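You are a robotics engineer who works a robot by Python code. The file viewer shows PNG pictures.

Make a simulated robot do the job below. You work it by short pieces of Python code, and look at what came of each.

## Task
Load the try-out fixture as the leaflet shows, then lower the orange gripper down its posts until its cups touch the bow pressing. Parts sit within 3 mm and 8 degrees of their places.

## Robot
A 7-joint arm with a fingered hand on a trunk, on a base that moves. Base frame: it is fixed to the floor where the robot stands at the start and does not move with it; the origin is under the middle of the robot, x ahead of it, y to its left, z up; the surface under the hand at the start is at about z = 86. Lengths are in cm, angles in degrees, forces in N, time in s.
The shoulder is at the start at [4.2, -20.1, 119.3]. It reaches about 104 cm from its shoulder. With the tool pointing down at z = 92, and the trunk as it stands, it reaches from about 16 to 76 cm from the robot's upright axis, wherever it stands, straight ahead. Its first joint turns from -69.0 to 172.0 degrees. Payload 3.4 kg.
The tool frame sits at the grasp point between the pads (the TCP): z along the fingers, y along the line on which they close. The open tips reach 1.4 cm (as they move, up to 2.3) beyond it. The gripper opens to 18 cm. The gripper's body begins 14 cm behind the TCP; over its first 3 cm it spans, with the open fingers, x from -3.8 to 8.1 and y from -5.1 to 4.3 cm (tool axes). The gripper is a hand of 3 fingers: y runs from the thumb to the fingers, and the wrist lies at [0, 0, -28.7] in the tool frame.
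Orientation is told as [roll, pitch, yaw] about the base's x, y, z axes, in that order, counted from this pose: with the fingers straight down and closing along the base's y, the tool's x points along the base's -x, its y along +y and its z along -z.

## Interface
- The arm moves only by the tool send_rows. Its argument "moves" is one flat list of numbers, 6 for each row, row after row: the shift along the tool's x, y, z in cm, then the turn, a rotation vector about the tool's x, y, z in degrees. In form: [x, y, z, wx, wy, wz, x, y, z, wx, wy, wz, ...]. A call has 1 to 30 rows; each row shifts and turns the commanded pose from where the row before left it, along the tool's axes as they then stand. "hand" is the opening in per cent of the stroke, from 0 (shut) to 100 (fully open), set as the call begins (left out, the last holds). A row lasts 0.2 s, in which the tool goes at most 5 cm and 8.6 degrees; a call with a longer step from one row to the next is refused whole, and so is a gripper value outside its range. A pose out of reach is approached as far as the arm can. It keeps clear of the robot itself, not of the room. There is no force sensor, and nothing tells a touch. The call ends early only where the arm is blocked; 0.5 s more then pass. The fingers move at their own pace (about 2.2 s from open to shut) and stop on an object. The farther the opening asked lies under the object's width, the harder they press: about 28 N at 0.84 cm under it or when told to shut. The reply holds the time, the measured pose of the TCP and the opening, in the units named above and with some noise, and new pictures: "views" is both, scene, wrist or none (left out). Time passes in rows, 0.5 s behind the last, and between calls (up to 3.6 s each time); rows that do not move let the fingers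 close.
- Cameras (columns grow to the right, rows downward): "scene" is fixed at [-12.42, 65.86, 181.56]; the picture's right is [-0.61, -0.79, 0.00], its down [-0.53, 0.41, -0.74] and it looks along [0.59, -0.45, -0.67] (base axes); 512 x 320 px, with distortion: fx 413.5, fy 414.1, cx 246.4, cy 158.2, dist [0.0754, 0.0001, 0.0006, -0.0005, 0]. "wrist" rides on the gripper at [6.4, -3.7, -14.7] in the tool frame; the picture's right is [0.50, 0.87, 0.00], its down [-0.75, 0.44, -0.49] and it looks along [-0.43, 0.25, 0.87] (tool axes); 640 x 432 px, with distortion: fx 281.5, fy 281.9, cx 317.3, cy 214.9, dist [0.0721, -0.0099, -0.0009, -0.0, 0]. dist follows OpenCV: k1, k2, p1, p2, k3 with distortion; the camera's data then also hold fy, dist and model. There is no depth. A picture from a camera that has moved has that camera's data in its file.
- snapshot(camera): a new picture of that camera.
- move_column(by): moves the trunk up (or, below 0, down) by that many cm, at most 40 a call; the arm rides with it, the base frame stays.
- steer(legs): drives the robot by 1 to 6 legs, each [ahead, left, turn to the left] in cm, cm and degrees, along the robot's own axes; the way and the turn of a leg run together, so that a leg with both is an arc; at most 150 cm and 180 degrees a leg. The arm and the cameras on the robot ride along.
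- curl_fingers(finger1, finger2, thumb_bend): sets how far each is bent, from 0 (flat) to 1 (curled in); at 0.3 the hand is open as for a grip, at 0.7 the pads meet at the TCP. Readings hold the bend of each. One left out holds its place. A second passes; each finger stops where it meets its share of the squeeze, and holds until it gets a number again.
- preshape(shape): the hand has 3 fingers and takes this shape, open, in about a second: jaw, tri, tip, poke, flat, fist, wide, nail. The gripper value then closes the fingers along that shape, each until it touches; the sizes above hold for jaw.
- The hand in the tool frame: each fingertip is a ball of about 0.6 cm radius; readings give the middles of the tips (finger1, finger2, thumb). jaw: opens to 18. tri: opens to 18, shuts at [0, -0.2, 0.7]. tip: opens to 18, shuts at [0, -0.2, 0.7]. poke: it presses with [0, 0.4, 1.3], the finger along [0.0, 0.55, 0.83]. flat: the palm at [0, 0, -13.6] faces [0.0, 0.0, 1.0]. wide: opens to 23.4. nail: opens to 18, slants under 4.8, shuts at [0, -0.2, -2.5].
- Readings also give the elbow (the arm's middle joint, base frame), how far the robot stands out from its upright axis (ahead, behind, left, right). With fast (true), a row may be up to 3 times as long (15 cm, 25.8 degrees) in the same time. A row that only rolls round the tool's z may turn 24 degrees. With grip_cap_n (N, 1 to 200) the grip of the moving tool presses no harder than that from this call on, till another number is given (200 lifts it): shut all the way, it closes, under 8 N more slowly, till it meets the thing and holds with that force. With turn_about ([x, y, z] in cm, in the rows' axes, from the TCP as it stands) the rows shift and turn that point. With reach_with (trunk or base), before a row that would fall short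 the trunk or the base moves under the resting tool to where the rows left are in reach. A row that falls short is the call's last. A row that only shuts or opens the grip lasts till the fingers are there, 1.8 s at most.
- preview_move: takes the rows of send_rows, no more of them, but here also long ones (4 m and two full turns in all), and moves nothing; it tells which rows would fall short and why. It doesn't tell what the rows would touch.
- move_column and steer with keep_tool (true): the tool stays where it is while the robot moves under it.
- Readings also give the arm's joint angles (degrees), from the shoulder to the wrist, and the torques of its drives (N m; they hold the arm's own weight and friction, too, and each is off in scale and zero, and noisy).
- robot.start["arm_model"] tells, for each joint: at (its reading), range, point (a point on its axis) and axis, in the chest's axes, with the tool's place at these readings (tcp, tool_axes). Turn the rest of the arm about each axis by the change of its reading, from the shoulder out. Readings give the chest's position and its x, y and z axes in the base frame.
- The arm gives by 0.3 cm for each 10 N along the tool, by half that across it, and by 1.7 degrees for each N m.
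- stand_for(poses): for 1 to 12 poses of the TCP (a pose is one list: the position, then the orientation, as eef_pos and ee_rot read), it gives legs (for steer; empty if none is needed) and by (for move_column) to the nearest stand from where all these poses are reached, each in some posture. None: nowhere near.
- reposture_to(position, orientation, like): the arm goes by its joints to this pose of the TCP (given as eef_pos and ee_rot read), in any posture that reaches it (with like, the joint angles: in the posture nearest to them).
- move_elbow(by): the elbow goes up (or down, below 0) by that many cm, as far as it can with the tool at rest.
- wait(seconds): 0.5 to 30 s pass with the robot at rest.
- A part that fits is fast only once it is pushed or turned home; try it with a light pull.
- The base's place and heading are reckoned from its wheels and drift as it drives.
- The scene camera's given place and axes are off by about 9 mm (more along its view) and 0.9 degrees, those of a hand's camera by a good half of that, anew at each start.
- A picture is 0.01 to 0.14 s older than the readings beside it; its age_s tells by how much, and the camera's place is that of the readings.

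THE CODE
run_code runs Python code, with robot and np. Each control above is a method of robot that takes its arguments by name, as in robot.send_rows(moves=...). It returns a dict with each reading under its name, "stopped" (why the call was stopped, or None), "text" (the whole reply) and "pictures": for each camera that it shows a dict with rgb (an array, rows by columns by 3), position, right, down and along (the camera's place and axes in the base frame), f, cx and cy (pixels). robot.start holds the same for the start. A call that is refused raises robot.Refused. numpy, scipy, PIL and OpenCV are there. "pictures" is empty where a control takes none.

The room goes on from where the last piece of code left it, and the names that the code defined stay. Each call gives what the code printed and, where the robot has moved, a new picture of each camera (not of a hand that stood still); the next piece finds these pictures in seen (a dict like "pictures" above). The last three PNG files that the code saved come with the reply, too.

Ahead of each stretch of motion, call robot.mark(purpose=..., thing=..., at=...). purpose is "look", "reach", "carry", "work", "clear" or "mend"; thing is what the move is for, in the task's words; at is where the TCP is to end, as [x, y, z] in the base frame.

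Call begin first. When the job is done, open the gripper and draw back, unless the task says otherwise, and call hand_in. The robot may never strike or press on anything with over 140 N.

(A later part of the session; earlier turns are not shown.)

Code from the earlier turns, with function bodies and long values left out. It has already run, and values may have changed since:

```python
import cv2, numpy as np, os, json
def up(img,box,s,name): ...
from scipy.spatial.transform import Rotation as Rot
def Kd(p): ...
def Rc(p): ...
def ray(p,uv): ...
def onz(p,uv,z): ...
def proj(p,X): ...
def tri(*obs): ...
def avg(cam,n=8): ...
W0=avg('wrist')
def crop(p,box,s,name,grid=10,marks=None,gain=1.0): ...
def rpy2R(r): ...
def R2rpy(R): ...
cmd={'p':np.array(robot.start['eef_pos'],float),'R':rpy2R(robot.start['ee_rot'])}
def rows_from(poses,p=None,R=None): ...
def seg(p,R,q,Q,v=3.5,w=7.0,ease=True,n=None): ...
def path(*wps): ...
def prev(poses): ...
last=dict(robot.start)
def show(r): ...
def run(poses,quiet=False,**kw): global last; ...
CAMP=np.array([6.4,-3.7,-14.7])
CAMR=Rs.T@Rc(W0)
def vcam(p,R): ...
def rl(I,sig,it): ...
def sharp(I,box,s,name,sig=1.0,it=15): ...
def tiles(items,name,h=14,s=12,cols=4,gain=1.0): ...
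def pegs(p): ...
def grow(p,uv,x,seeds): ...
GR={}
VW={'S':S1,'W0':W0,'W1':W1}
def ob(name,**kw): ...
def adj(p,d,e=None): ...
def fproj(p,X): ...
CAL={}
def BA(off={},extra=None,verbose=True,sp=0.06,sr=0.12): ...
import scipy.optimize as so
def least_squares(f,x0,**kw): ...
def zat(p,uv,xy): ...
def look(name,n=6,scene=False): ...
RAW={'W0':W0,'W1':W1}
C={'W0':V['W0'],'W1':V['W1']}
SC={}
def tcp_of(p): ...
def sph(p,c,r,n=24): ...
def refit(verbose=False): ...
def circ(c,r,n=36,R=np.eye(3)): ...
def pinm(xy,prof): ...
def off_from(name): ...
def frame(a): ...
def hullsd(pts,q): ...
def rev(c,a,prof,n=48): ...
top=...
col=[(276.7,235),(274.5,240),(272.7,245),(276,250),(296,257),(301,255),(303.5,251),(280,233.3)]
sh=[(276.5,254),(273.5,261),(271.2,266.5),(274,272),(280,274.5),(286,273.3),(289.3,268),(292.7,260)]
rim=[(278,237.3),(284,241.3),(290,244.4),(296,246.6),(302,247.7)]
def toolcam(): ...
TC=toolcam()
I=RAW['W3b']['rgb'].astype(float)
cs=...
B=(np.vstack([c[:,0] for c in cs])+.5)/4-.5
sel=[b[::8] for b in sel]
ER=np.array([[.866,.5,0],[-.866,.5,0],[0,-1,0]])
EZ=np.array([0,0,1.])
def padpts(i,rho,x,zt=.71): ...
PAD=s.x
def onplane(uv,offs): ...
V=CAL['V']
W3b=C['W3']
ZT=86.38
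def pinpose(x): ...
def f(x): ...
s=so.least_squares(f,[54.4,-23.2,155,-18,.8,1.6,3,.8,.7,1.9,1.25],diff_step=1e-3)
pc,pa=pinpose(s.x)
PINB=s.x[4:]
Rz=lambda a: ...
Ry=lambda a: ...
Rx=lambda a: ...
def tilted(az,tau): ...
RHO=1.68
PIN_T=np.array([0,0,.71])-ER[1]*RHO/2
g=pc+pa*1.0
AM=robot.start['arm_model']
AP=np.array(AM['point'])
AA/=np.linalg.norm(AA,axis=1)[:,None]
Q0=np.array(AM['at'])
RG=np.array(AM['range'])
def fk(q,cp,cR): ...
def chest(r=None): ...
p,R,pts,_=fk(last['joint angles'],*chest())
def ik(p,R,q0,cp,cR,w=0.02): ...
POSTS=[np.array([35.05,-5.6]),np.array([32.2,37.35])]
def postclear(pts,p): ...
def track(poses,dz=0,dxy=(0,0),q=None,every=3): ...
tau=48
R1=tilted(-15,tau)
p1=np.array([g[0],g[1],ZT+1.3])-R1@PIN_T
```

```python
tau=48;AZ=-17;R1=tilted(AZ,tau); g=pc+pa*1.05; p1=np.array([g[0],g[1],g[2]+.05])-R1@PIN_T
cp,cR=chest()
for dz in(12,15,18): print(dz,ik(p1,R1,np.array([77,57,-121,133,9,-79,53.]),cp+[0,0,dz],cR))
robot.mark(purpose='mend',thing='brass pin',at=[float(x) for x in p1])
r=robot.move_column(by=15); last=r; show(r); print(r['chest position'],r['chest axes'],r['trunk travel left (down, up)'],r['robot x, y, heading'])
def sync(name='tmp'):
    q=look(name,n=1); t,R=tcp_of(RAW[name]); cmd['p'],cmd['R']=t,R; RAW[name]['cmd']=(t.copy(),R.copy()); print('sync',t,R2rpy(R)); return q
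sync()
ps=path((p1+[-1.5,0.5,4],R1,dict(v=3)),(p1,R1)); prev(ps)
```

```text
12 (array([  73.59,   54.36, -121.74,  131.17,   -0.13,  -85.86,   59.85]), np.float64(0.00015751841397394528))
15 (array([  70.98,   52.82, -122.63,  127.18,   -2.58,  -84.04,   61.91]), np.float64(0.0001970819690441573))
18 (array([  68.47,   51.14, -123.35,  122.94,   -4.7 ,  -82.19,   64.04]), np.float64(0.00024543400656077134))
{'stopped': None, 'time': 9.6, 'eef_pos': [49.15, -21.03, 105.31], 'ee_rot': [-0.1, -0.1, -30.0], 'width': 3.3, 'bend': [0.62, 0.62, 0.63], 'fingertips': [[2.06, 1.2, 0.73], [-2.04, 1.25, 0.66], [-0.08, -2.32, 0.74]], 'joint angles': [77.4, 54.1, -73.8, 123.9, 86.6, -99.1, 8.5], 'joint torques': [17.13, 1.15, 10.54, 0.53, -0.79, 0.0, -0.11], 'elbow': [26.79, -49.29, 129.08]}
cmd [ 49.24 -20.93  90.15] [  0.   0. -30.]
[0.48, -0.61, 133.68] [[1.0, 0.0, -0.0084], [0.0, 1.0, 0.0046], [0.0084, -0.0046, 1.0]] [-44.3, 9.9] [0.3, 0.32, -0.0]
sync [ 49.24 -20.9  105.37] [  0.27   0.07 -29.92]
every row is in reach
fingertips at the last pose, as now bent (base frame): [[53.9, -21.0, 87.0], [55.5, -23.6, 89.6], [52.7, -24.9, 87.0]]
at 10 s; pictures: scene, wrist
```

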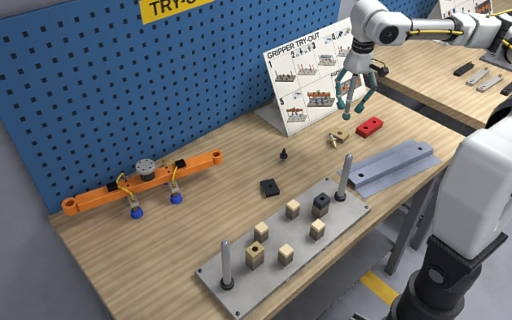

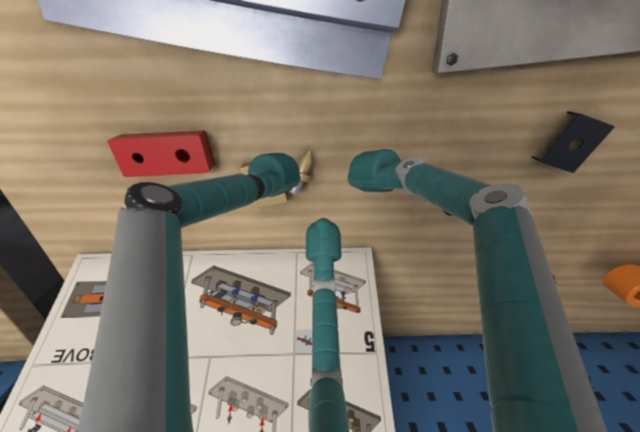

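```python
r=robot.curl_fingers(finger2=0.50); last=r; print(r['bend'],r['fingertips'])
p1=np.array([g[0],g[1],ZT+1.02])-R1@PIN_T
hov=p1+[-1.0,0.3,3.0]
r=run(path((hov,R1,dict(v=2.5,w=6))))
W4=look('W4',scene=True); t,R=tcp_of(RAW['W4']); print(t,R2rpy(R))
ft=np.array(last['fingertips'])@R.T+t
def pinmodel(c,a,P=None):
    rc,lc,lt,hc,rs,ls,rr=PINB if P is None else P
    return rev(c,a,[(0,rc),(lc,rc),(lt,.18),(0,rr),(-hc,rr),(-hc-ls+.15,rs)],32)
crop(W4,(240,90,410,240),8,'a.png',marks=np.vstack([sph(W4,c,.65) for c in ft]+[fproj(W4,pinmodel(pc,pa))]),gain=1.2)
crop(SC['W4'],(300,70,460,200),8,'b.png')
```

```text
[0.62, 0.5, 0.63] [[2.06, 1.2, 0.73], [-4.34, 2.5, 0.7], [-0.08, -2.32, 0.74]]
{'stopped': None, 'time': 13.2, 'eef_pos': [52.47, -22.65, 91.44], 'ee_rot': [28.5, -40.5, -57.6], 'width': 2.54, 'bend': [0.62, 0.5, 0.63], 'fingertips': [[2.06, 1.2, 0.73], [-4.4, 2.55, 0.67], [-0.08, -2.32, 0.74]], 'joint angles': [47.9, 54.3, -96.1, 129.3, -3.2, -88.3, 45.6], 'joint torques': [11.43, 5.7, 7.48, 4.69, -1.17, -0.21, -0.09], 'elbow': [20.63, -49.62, 116.61]}
cmd [ 52.59 -22.47  91.5 ] [ 29.04 -40.06 -57.79]
[ 52.46 -22.49  91.42] [ 28.52 -40.45 -57.55]
at 13 s; pictures: scene, wrist, a.png, b.png
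```

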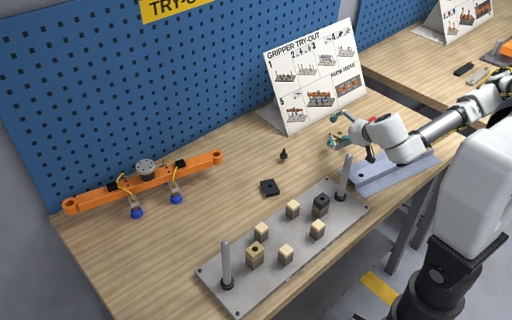

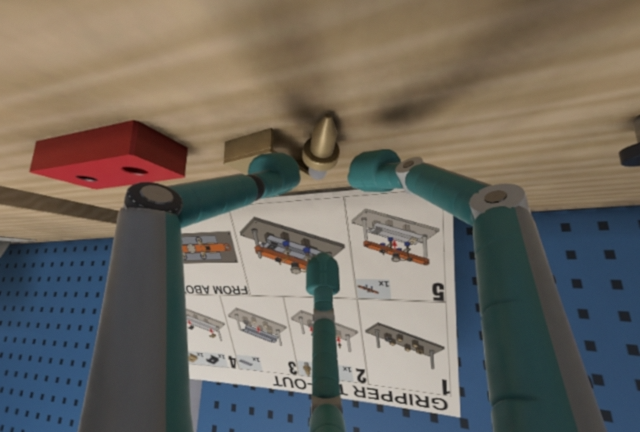

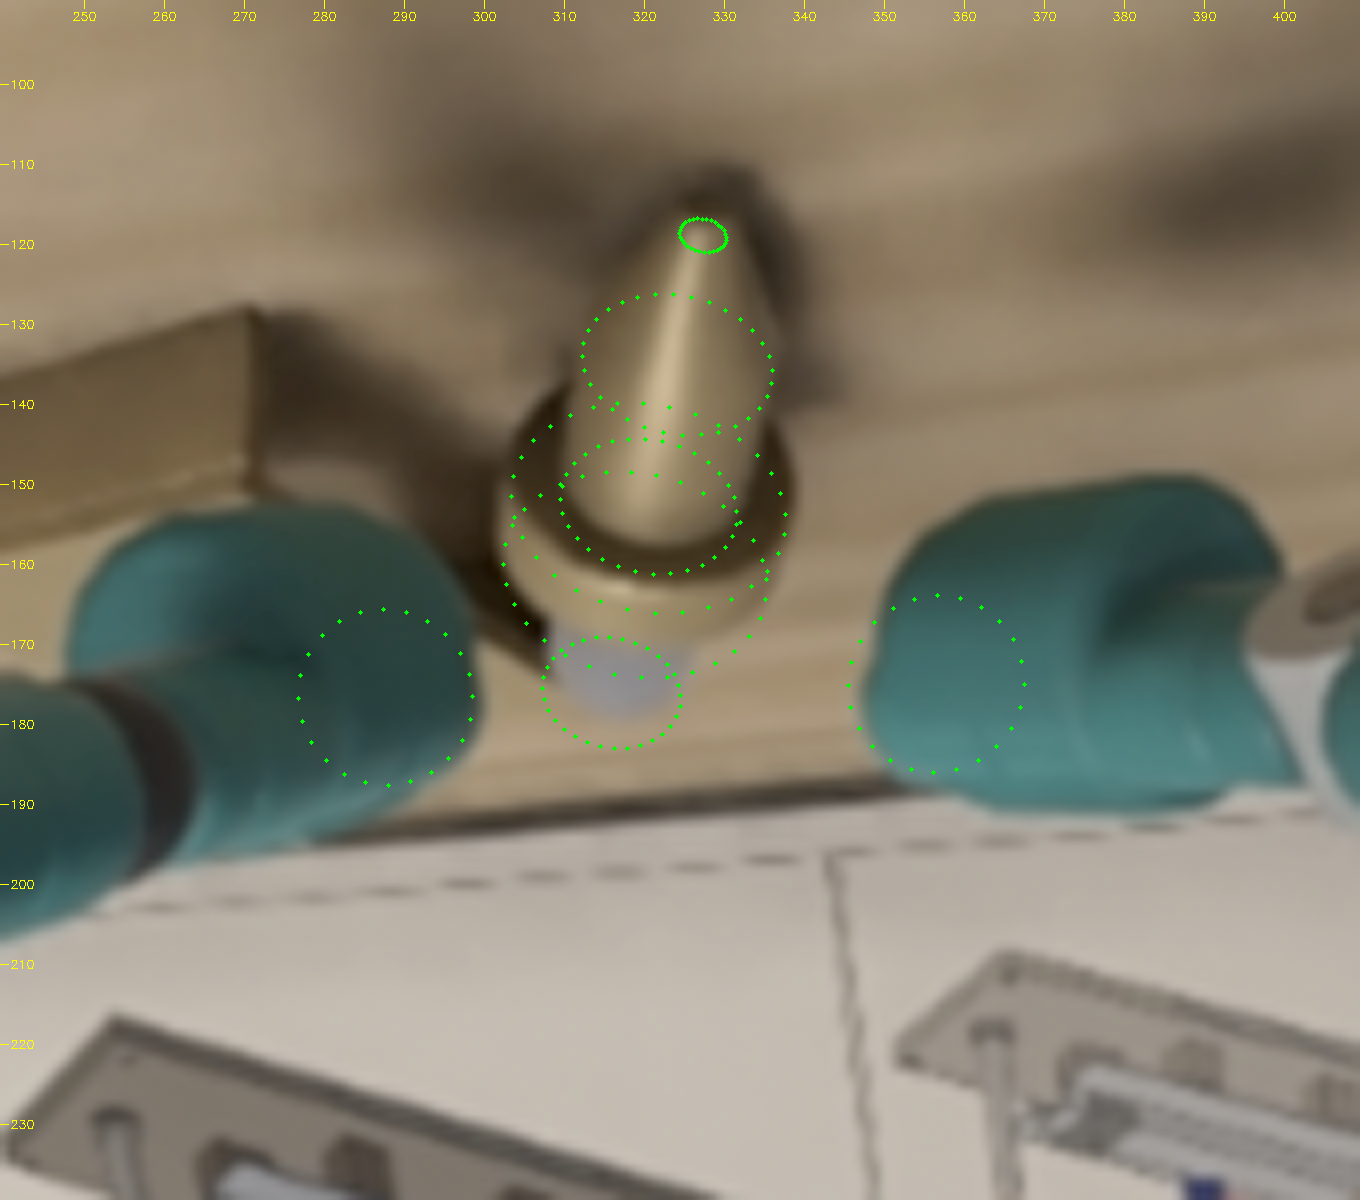

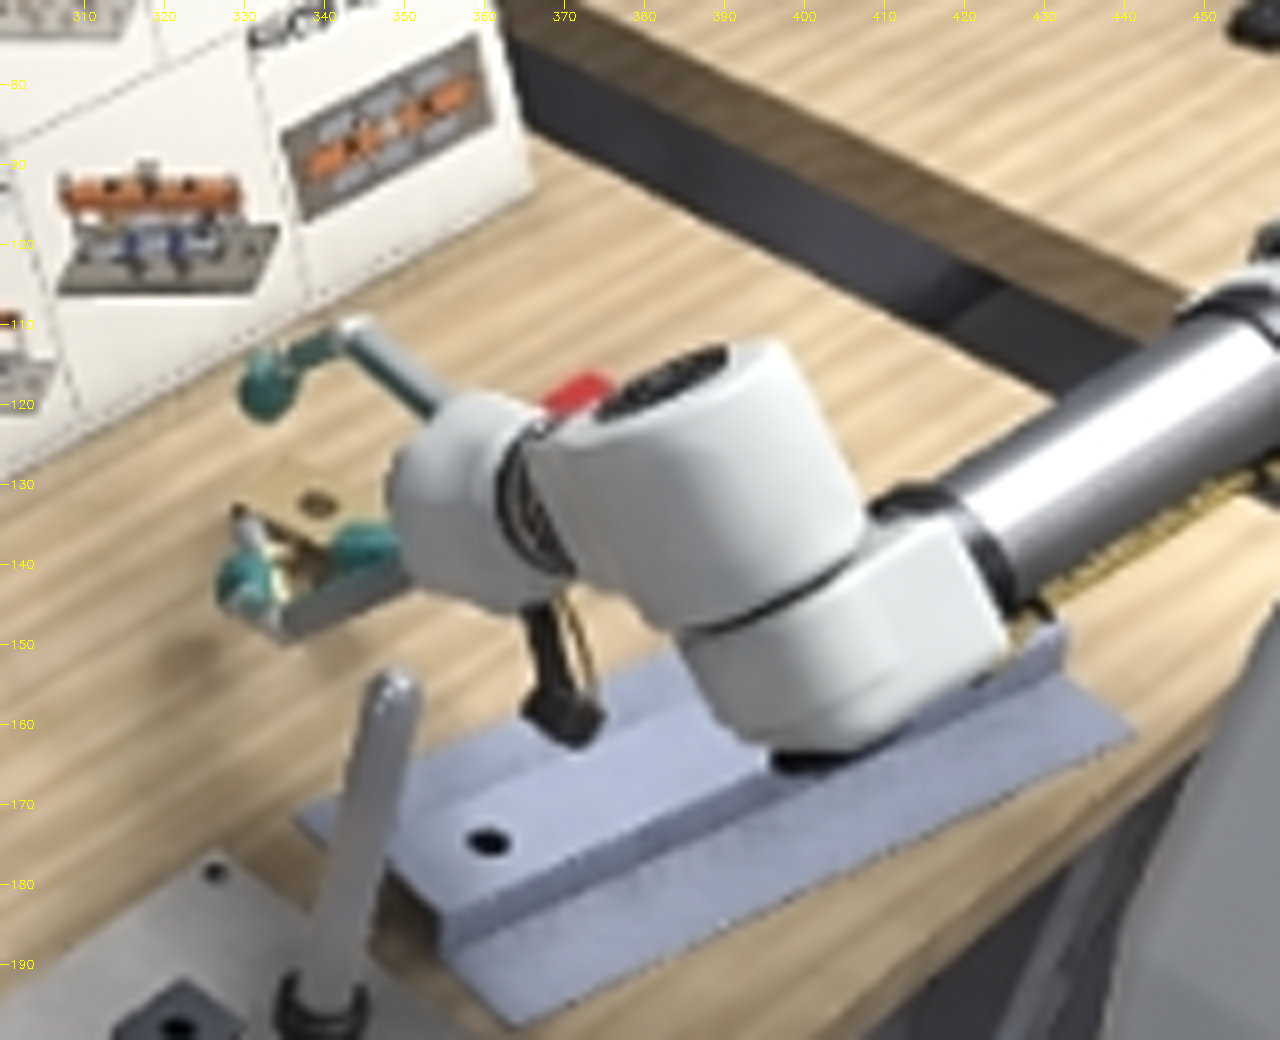

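```python
def autogrid(name):
    p=C[name];uv=pegs(RAW[name]);g=CAL['g'];a=np.radians(g[3]);e=np.array([np.sin(a),-np.cos(a),0]);n=np.array([np.cos(a),np.sin(a),0])
    if len(uv)==0: return 0
    v=ray(p,uv);Y=p['position']+v*(((g[:3]-p['position'])@n)/(v@n))[:,None]
    G=np.c_[(Y-g[:3])@e/g[4],(Y[:,2]-g[2])/g[5]];ij=np.round(G)
    ok=(np.abs(G-ij).max(1)<.25)&(ij[:,0]>=0)&(ij[:,0]<=30)&(ij[:,1]>=0)
    print(name,ok.sum(),(G-ij)[ok].mean(0)*3.8,(G-ij)[ok].std(0)*3.8)
    if ok.sum()>3: GR[name]=(ij[ok].astype(int),uv[ok])
autogrid('W4')
X=CAL['X']
ob('bcap c3',W3=(249.7,226),W0=(198.7,52.3),W2=(267.3,182));ob('bcap c3b',W3=(253,215.5))
tiles([(W4,fproj(W4,X[k]),k) for k in ['leaf BL','leaf TL','bcap c1']]+[(W4,fproj(W4,np.array([52.8,-26.25,88])),'c3'),(W4,fproj(W4,np.array([52.8,-26.25,86.4])),'c3b'),(W3b,(249.7,226),'c3'),(W3b,(253,215.5),'c3b'),(W3b,(306,206.3),'tip')],'b.png',h=15,gain=1.2,cols=4)
```

```text
W4 14 [ 0.03 -0.1 ] [0.09 0.05]
at 13 s; pictures: b.png
```

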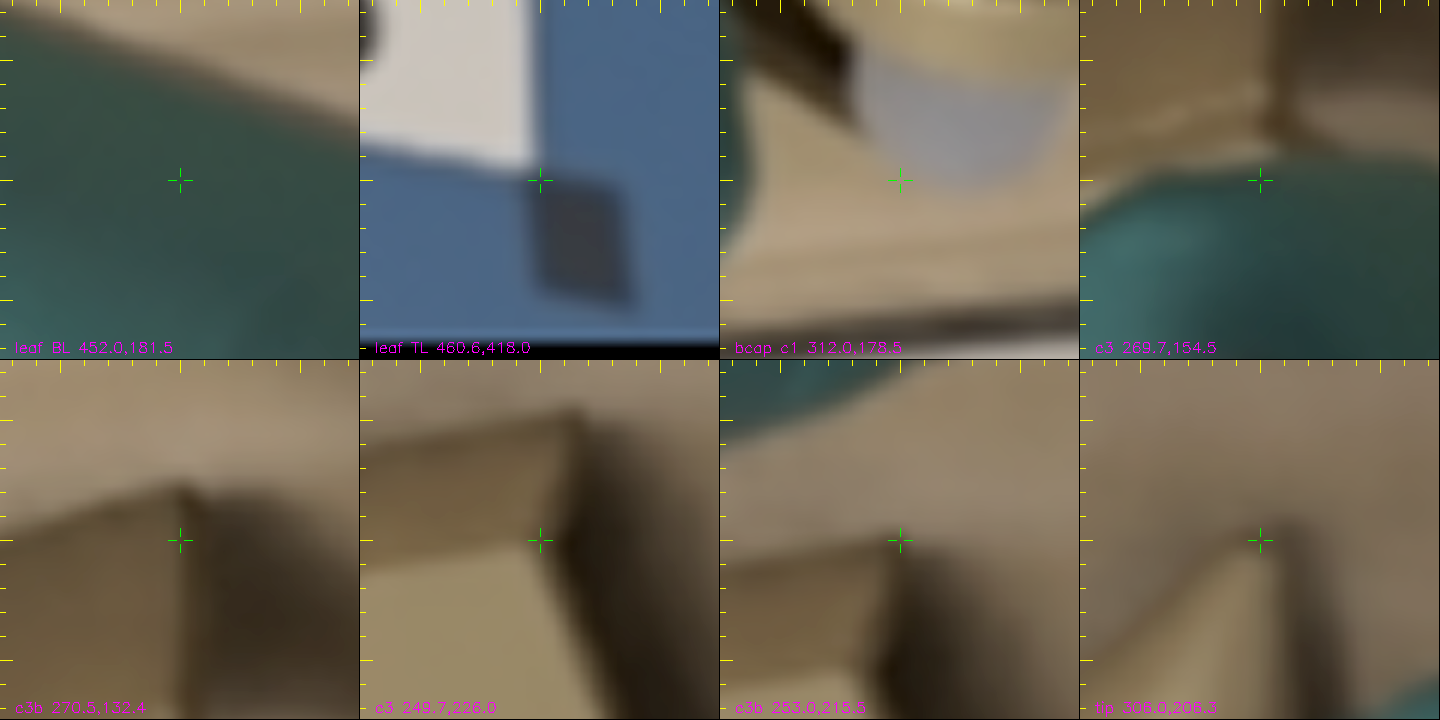

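```python
VW['W4']=RAW['W4']
ob('leaf TL',W4=(460.1,417.2));ob('bcap c3',W4=(270,151.3),W3=(249.3,226.5));ob('bcap c3b',W3=(252.7,215.3),W4=(270.7,127.8))
refit(True);TC=toolcam()
W3b=C['W3'];W4=C['W4']
top4=[(309.7,147),(311,136),(313,129),(319,122),(324.5,116.3),(328,115),(331.3,118),(334.5,127),(336.3,133),(335,143),(322,157.5),(313,154.5)]
col4=[(308,138),(303.5,145),(301.3,155),(304,163.5),(312,168.5),(321,170.5),(331,167),(336.5,159),(338.7,150),(336.5,143)]
sh4=[(308,170),(310.5,176),(318,179.3),(323.5,176),(325.7,171.5)]
def pinres(p,c,a,P,top,col,sh,rim=()):
    rc,lc,lt,hc,rs,ls,rr=P
    return np.r_[hullsd(fproj(p,rev(c,a,[(0,rc),(lc,rc),(lt,.18)])),top),hullsd(fproj(p,rev(c,a,[(0,rr),(-hc,rr)])),col),hullsd(fproj(p,rev(c,a,[(-hc,rs),(-hc-ls+.15,rs),(-hc-ls,rs-.15)])),sh),hullsd(fproj(p,rev(c,a,[(0,rr)])),rim)]
def dirv(az,el): az,el=np.radians([az,el]); return np.array([np.cos(el)*np.cos(az),np.cos(el)*np.sin(az),np.sin(el)])
def f(x): return np.r_[pinres(W3b,x[:3],dirv(*x[3:5]),x[5:],top,col,sh,rim),pinres(W4,x[:3],dirv(*x[3:5]),x[5:],top4,col4,sh4)]
def lsq(f,x0,h=2e-3):
    def J(x):
        return np.array([(f(x+h*e*sc)-f(x-h*e*sc))/(2*h*sc) for e,sc in zip(np.eye(len(x)),[5]*len(x))]).T
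    return so.least_squares(f,np.array(x0,float),jac=J)
s=lsq(f,np.r_[pc,155,-18,PINB]);print(s.x,s.fun.std())
pc,pa,PINB=s.x[:3],dirv(*s.x[3:5]),s.x[5:]
print('table',pc[2]-PINB[6]*np.cos(np.radians(s.x[4])),pc+pa*PINB[2])
def tcp_true(name):
    q=C[name];R=Rc(q)@Rc(TC).T;return q['position']-R@TC['position'],R
print(tcp_true('W4')[0],R2rpy(tcp_true('W4')[1]),tcp_of(RAW['W4'])[0],cmd['p'])
crop(W4,(240,90,410,240),8,'a.png',marks=np.vstack([sph(TC,c,.65) for c in np.array(last['fingertips'])]+[fproj(W4,pinmodel(pc,pa))]),gain=1.2)
```

```text
cost 45.26760015679401 ds [ 0.29  0.63 -0.64 -1.42 -0.   -0.16] dw [-0.3   0.01 -0.28 -0.21  0.36  0.12] sd [0.15 0.11 0.1  0.1  0.13 0.11] g [82.2  60.37 88.5   3.8   3.81  3.82]
{'W0': [0.03, 0.01, 0.0, 0.06, -0.02, 0.06], 'W1': [-0.06, -0.05, -0.04, 0.04, 0.05, -0.08], 'W2': [-0.05, -0.06, 0.0, -0.05, 0.0, -0.04], 'W3': [0.04, 0.05, 0.01, -0.0, -0.03, 0.06], 'W4': [0.05, 0.05, 0.03, 0.02, -0.0, 0.05]}
brass cap hole [ 56.02 -27.78  87.75] sd [0.12 0.18 0.19] {'S': [0.1, 0.2], 'W0': [0.1, -0.1], 'W2': [0.2, 0.3], 'W3': [-0.1, -0.1]}
black cap hole [51.33  7.79 87.78] sd [0.12 0.18 0.16] {'S': [0.0, -0.1], 'W0': [-0.0, 0.2], 'W2': [-0.0, -0.1]}
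plate screw [42.62 -8.03 88.15] sd [0.09 0.16 0.15] {'S': [0.3, -0.0], 'W0': [0.2, -0.1], 'W2': [0.1, 0.3], 'W3': [-0.1, -0.1]}
leaf BL [ 66.53 -13.18  86.4 ] sd [0.12 0.18 0.16] {'S': [-0.2, 0.2], 'W0': [0.4, -0.2], 'W1': [-0.1, -0.3], 'W2': [0.2, 0.3], 'W3': [-0.2, 0.2]}
leaf TL [ 81.63 -12.84 112.57] sd [0.13 0.2  0.13] {'S': [0.1, 0.2], 'W0': [-0.5, 0.2], 'W1': [0.2, -0.4], 'W4': [0.2, 0.0]}
bow corner [ 44.37 -14.31  86.15] sd [0.09 0.16 0.18] {'S': [-0.6, -0.6], 'W0': [-0.0, 0.3], 'W2': [-0.1, -0.1], 'W3': [-0.0, -0.2]}
black sock [34.41  3.34 94.34] sd [0.11 0.17 0.19] {'S': [-0.1, -0.0], 'W0': [-0.0, -0.0]}
brass sock [32.64 28.34 94.25] sd [0.16 0.19 0.16] {'S': [-0.2, -0.1], 'W0': [-0.0, -0.1]}
gr R [66.89 16.77 94.61] sd [0.17 0.21 0.21] {'S': [0.2, 0.2], 'W0': [-0.0, 0.2]}
gr L [74.57 59.3  94.58] sd [0.25 0.27 0.18] {'S': [0.2, 0.3], 'W0': [-0.1, 0.3]}
flange [70.89 37.9  99.1 ] sd [0.2  0.24 0.18] {'S': [0.2, 0.3], 'W0': [-0.1, 0.3]}
screw L near [24.53 39.82 87.97] sd [0.19 0.21 0.16] {'S': [-0.1, -0.0], 'W0': [-0.0, -0.0]}
leaf TR [ 82.81 -55.31 112.48] sd [0.39 0.32 0.16] {'W1': [-0.0, 0.0], 'S': [-0.1, 0.1]}
bcap c1 [ 58.3  -25.07  87.68] sd [0.11 0.17 0.16] {'W0': [-0.1, -0.2], 'W1': [-0.2, -0.2], 'S': [0.4, -0.2], 'W2': [0.4, 0.7], 'W3': [0.1, -0.3]}
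bcap c2 [ 59.21 -29.33  87.78] sd [0.12 0.17 0.19] {'W0': [0.1, 0.2], 'W1': [-0.1, -0.0], 'S': [0.3, -0.1]}
black pin tip [58.61 -4.03 91.53] sd [0.11 0.19 0.17] {'S': [0.1, 0.1], 'W1': [0.1, 0.2], 'W2': [-0.1, -0.2]}
brass tip [ 49.16 -20.84  91.34] sd [0.11 0.16 0.28] {'W2': [-0.1, 0.1], 'W0': [0.1, -0.1]}
brass collar [ 49.11 -20.8   88.21] sd [0.1  0.17 0.23] {'W2': [0.0, 0.3], 'W0': [0.2, -0.4], 'S': [0.1, 0.4]}
black collar [58.58 -4.07 88.39] sd [0.12 0.18 0.17] {'W2': [0.0, 0.1], 'W0': [-0.1, -0.1], 'S': [-0.0, 0.2]}
bcap c3 [ 53.02 -26.21  87.64] sd [0.09 0.17 0.13] {'W3': [0.2, 0.5], 'W0': [-0.7, 1.0], 'W2': [-0.9, -1.9], 'W4': [0.5, 0.1]}
bcap c3b [ 53.02 -26.28  85.91] sd [0.11 0.17 0.14] {'W3': [0.3, 0.2], 'W4': [-0.3, -0.0]}
cost 45.26760015679401 [-0.3   0.01 -0.28 -0.21  0.36  0.12]
[ 54.52 -23.12  87.14 155.7  -14.43   0.8    1.52   2.88   0.89   0.69   2.     1.24] 0.5089460737025161
table 85.93375612996864 [ 51.98 -21.97  86.42]
[ 52.51 -22.45  91.45] [ 28.54 -40.43 -57.51] [ 52.46 -22.49  91.42] [ 52.59 -22.47  91.5 ]
at 13 s; pictures: a.png
```

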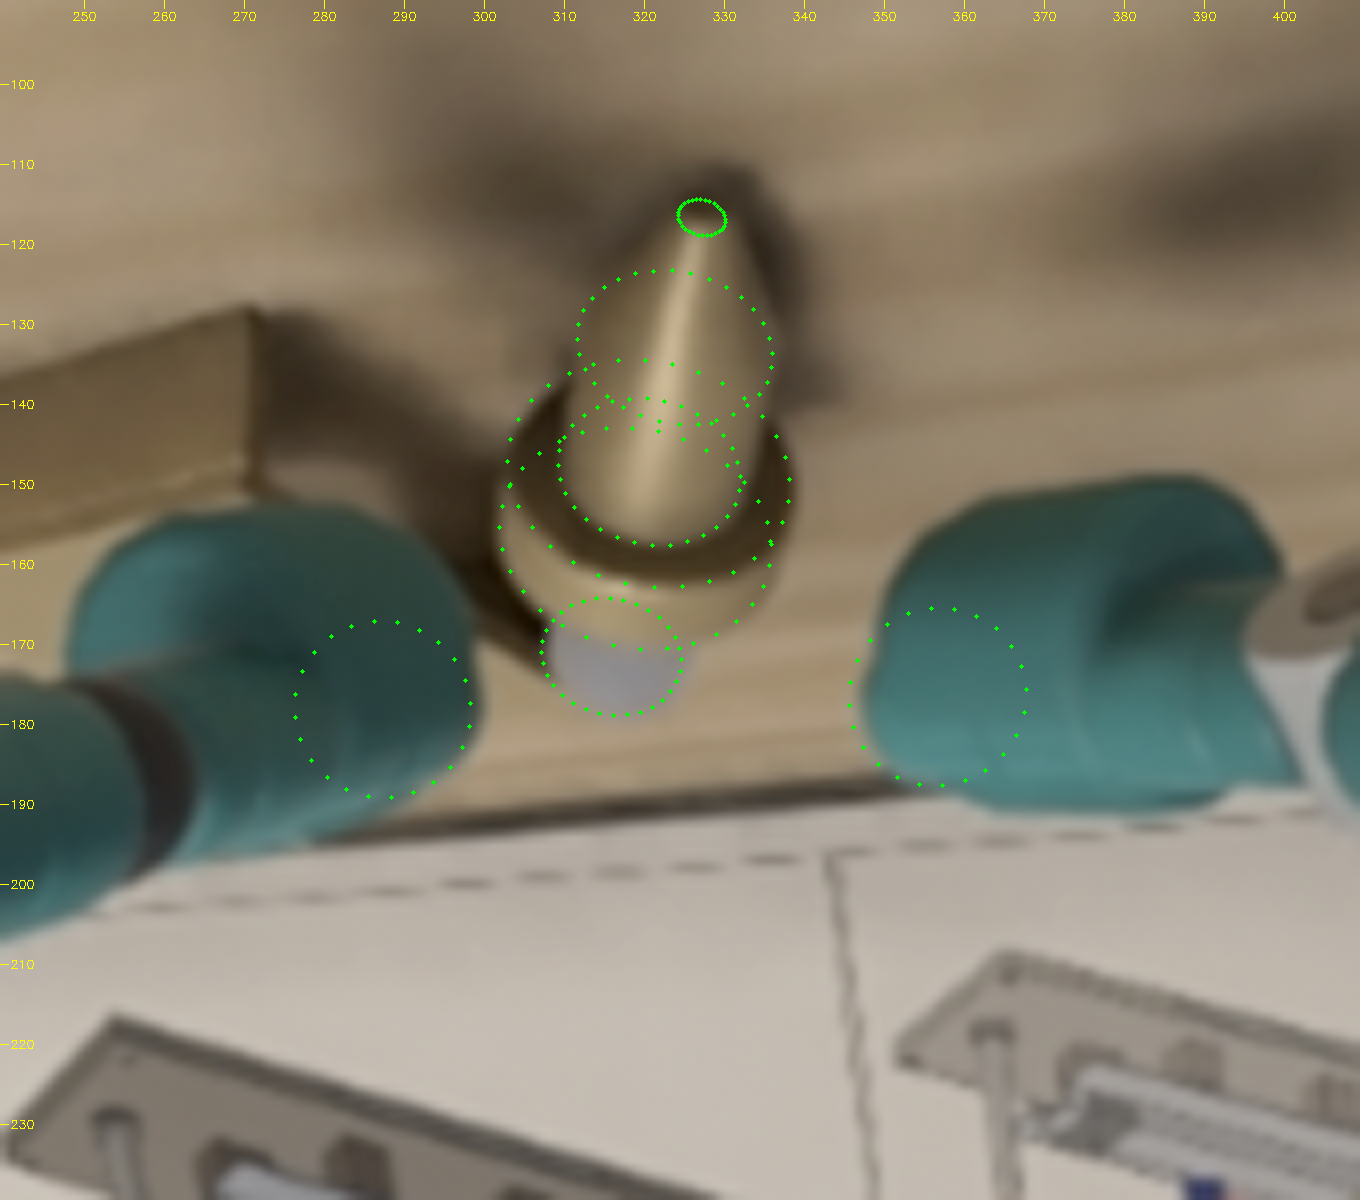

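```python
ZT=85.97
t,R=tcp_true('W4'); o=t-cmd['p']; 
g=pc+pa*0.95; 
tgt=np.array([g[0],g[1]-.06,g[2]+.08])-R@PIN_T
print(g,tgt,o)
r=run(path((tgt-o,R1,dict(v=.7))),grip_cap_n=10)
W5=look('W5',scene=True); t,R=tcp_true('W5'); print(t,R2rpy(R),'balls',np.array(last['fingertips'])@R.T+t)
crop(W5,(240,120,410,270),8,'a.png',marks=np.vstack([sph(TC,c,.65) for c in np.array(last['fingertips'])]+[fproj(W5,pinmodel(pc,pa))]),gain=1.2)
crop(SC['W5'],(300,100,400,180),12,'b.png')
```

```text
[ 53.68 -22.75  86.9 ] [ 53.72 -22.81  88.08] [-0.08  0.02 -0.05]
{'stopped': None, 'time': 15.0, 'eef_pos': [53.72, -23.0, 88.16], 'ee_rot': [28.5, -40.5, -57.6], 'width': 2.51, 'bend': [0.62, 0.5, 0.63], 'fingertips': [[2.06, 1.2, 0.73], [-4.4, 2.55, 0.67], [-0.08, -2.32, 0.74]], 'joint angles': [46.1, 53.0, -96.3, 123.2, -5.0, -83.8, 46.7], 'joint torques': [11.58, 5.6, 7.68, 4.72, -0.93, 0.05, -0.06], 'elbow': [20.05, -49.11, 115.84]}
cmd [ 53.8  -22.83  88.13] [ 29.04 -40.06 -57.79]
[ 53.78 -23.    88.09] [ 28.52 -40.45 -57.53] balls [[ 54.15 -20.96  86.7 ]
 [ 57.52 -24.1   91.42]
 [ 53.01 -24.92  86.8 ]]
at 15 s; pictures: scene, wrist, a.png, b.png
```

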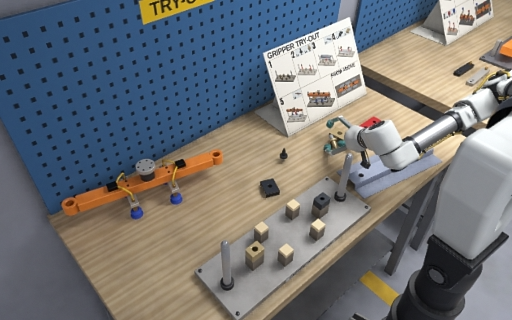

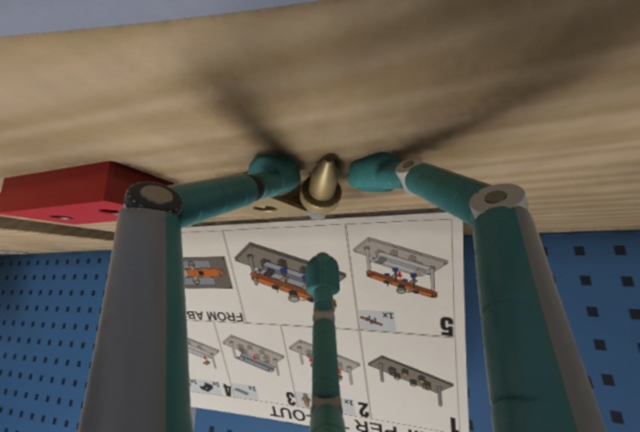

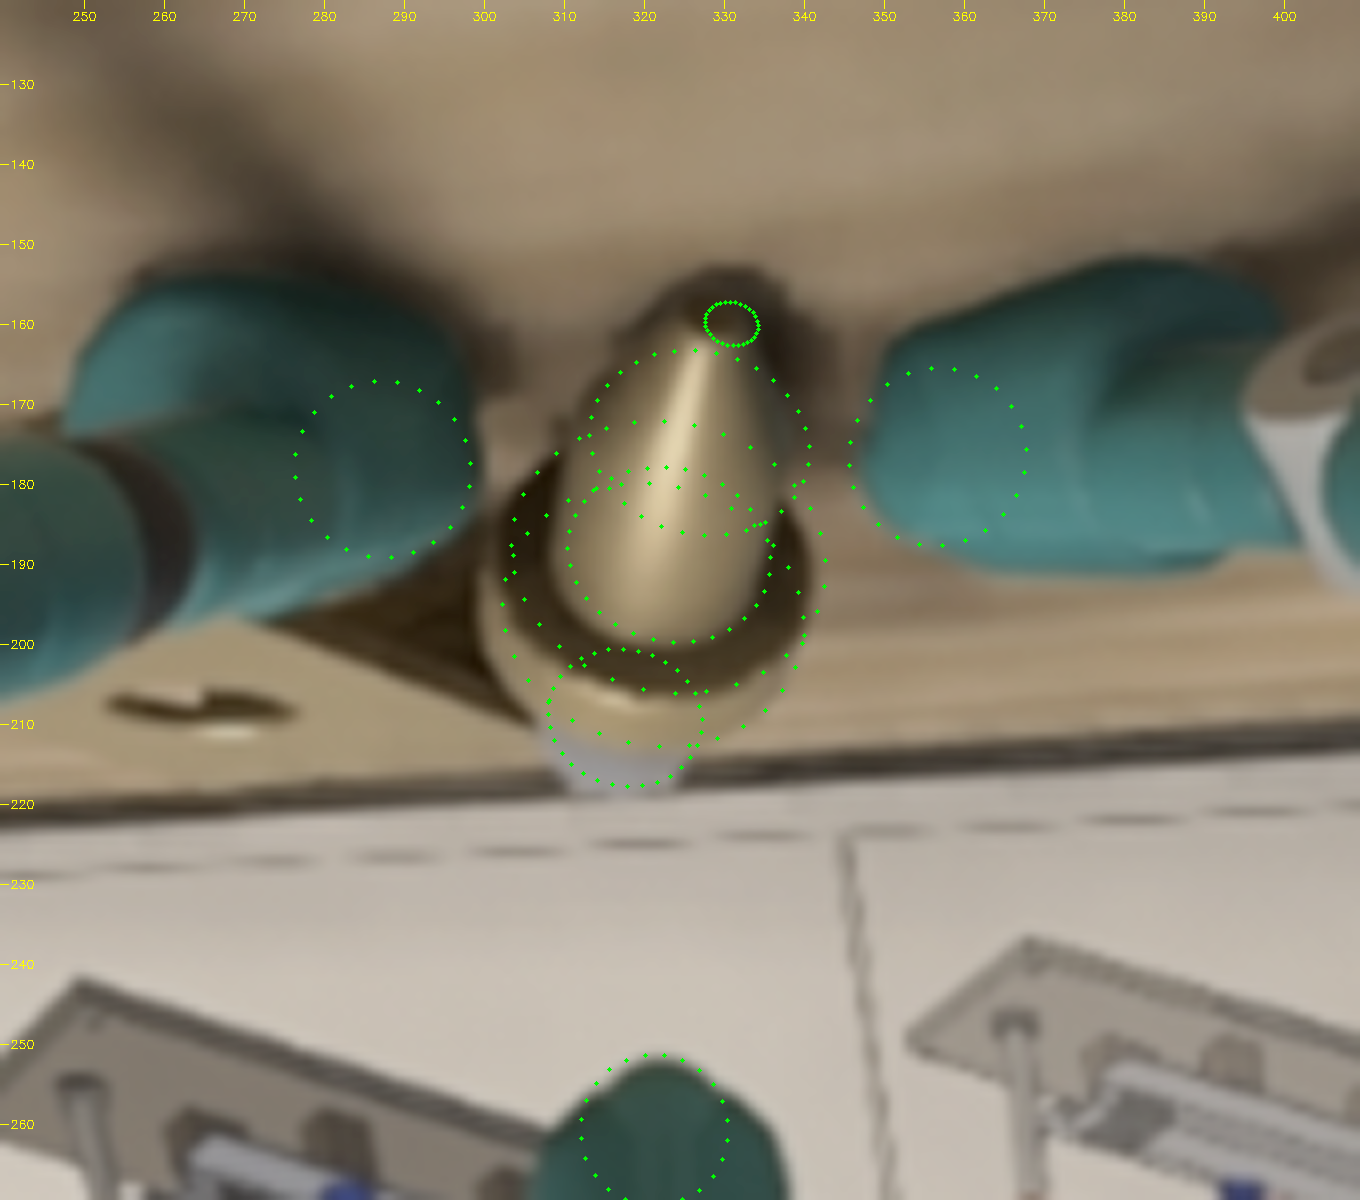

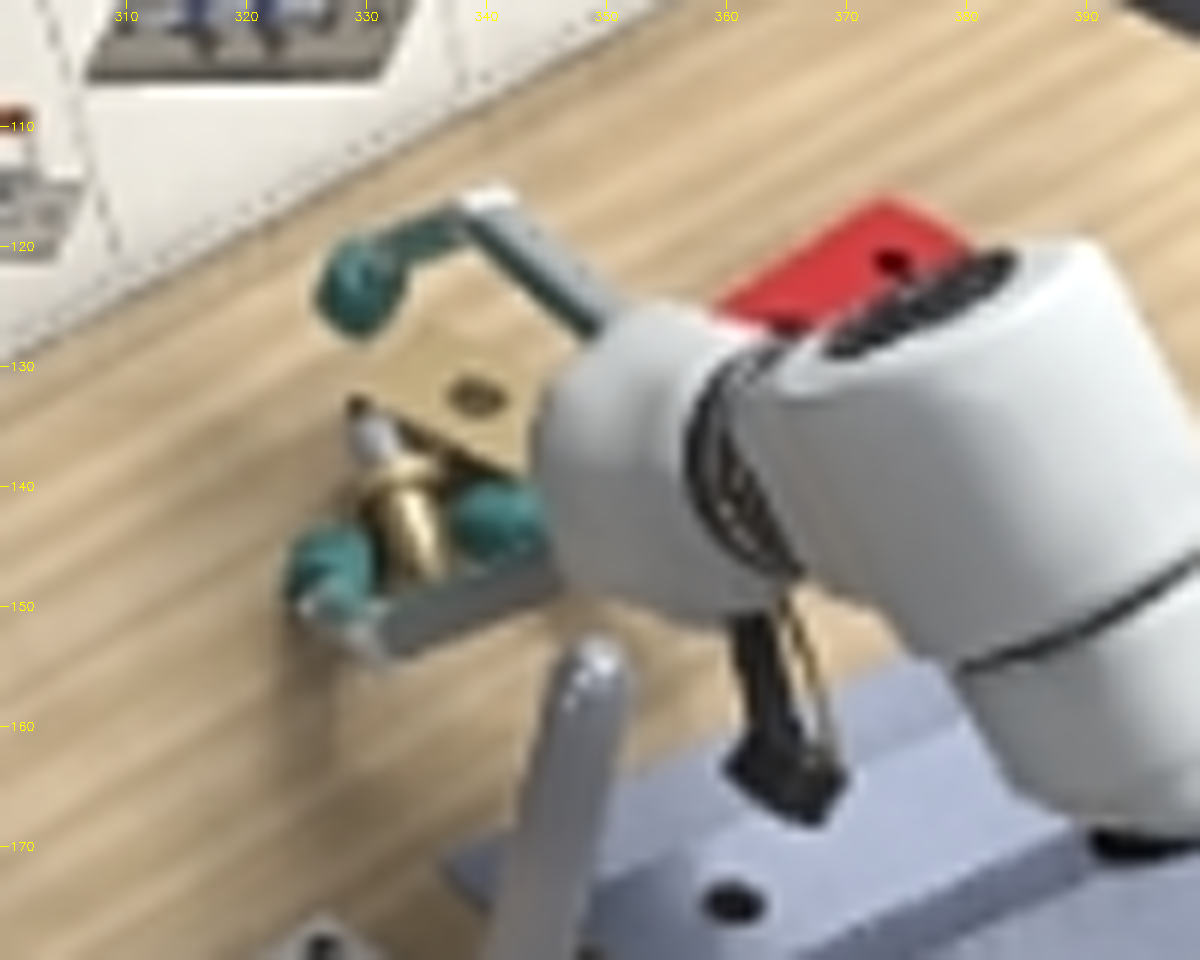

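```python
r=robot.curl_fingers(finger1=0.70,thumb_bend=0.70); last=r; show(r); print(r['text'])
W6=look('W6',scene=True); t,R=tcp_true('W6'); print(t,R2rpy(R),'balls',np.array(last['fingertips'])@R.T+t)
crop(W6,(240,120,410,270),8,'a.png',marks=np.vstack([sph(TC,c,.65) for c in np.array(last['fingertips'])]),gain=1.2)
crop(SC['W6'],(310,110,370,165),16,'b.png')
```

```text
{'stopped': None, 'time': 16.3, 'eef_pos': [53.69, -22.99, 88.18], 'ee_rot': [28.4, -40.5, -57.6], 'width': 1.02, 'bend': [0.69, 0.5, 0.67], 'fingertips': [[0.56, 0.46, 0.87], [-4.4, 2.55, 0.67], [0.07, -1.89, 0.95]], 'joint angles': [46.1, 53.0, -96.3, 123.2, -5.0, -83.8, 46.7], 'joint torques': [12.21, 5.93, 7.6, 4.27, -0.75, -0.11, -0.1], 'elbow': [20.5, -48.96, 115.96]}
cmd [ 53.8  -22.83  88.13] [ 29.04 -40.06 -57.79]
time: 16.3
eef_pos: [53.69, -22.99, 88.18]
ee_rot: [28.4, -40.5, -57.6]
width: 1.02
shape: fingers
bend: [0.69, 0.5, 0.67]
fingertips: [[0.56, 0.46, 0.87], [-4.4, 2.55, 0.67], [0.07, -1.89, 0.95]]
joint angles: [46.1, 53.0, -96.3, 123.2, -5.0, -83.8, 46.7]
joint torques: [12.21, 5.93, 7.6, 4.27, -0.75, -0.11, -0.1]
elbow: [20.5, -48.96, 115.96]
trunk travel left (down, up): [-44.3, 9.9]
robot x, y, heading: [0.3, 0.32, -0.0]
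stands out: [58.5, 25.6, 23.8, 56.5]
chest position: [0.47, -0.68, 133.75]
chest axes: [[1.0, 0.0, -0.0072], [0.0, 1.0, 0.0043], [0.0072, -0.0043, 1.0]]
[ 53.76 -22.99  88.11] [ 28.45 -40.44 -57.47] balls [[ 54.41 -22.49  87.33]
 [ 57.5  -24.09  91.44]
 [ 53.32 -24.54  86.74]]
at 16 s; pictures: scene, wrist, a.png, b.png
```

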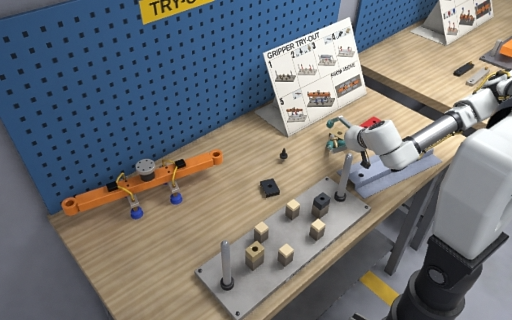

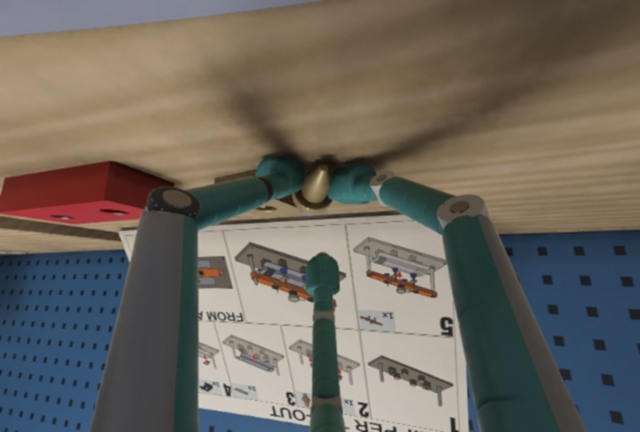

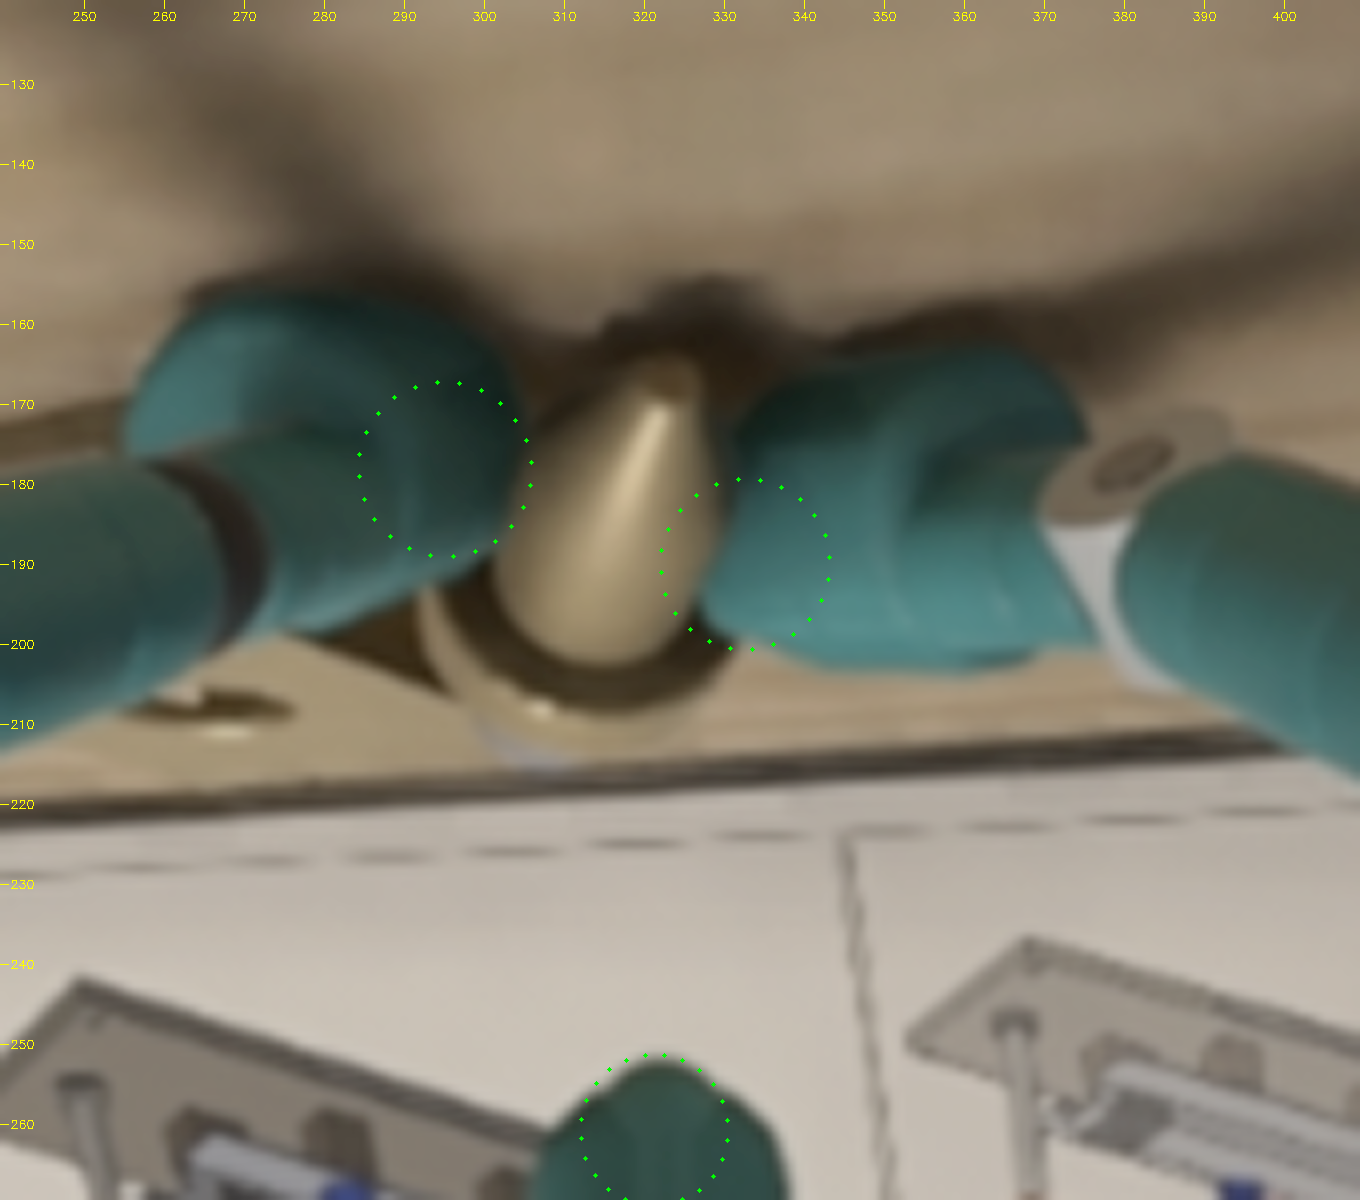

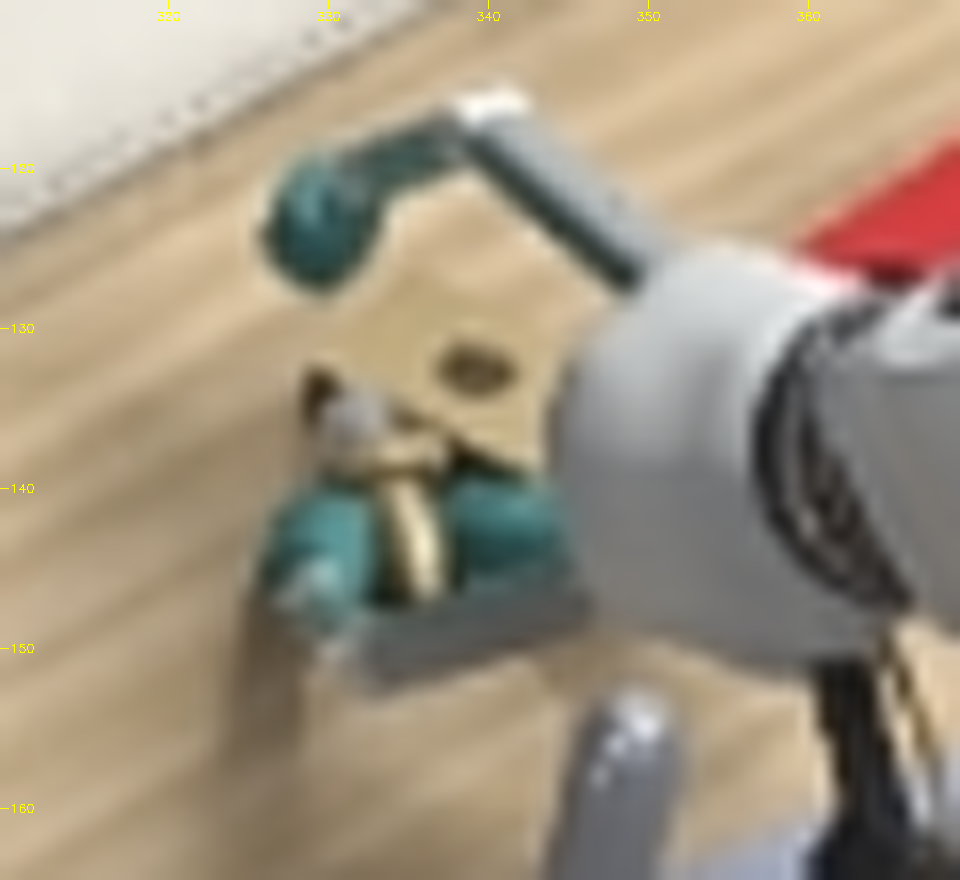

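```python
r=run(path((cmd['p']+[0,0,4],None,dict(v=.8))))
W7=look('W7',scene=True)
crop(W7,(240,120,410,270),8,'a.png',marks=np.vstack([sph(TC,c,.6) for c in np.array(last['fingertips'])]),gain=1.2)
crop(SC['W7'],(310,100,370,155),16,'b.png')
```

```text
{'stopped': None, 'time': 18.1, 'eef_pos': [53.83, -23.02, 92.03], 'ee_rot': [28.4, -40.4, -57.6], 'width': 0.97, 'bend': [0.7, 0.5, 0.66], 'fingertips': [[0.53, 0.09, 0.69], [-4.4, 2.55, 0.67], [0.05, -2.24, 1.03]], 'joint angles': [49.0, 54.6, -95.0, 128.4, -1.4, -87.1, 44.5], 'joint torques': [12.98, 5.42, 7.96, 5.08, -1.29, -0.26, -0.24], 'elbow': [20.56, -49.65, 117.02]}
cmd [ 53.8  -22.83  92.13] [ 29.04 -40.06 -57.79]
at 18 s; pictures: scene, wrist, a.png, b.png
```

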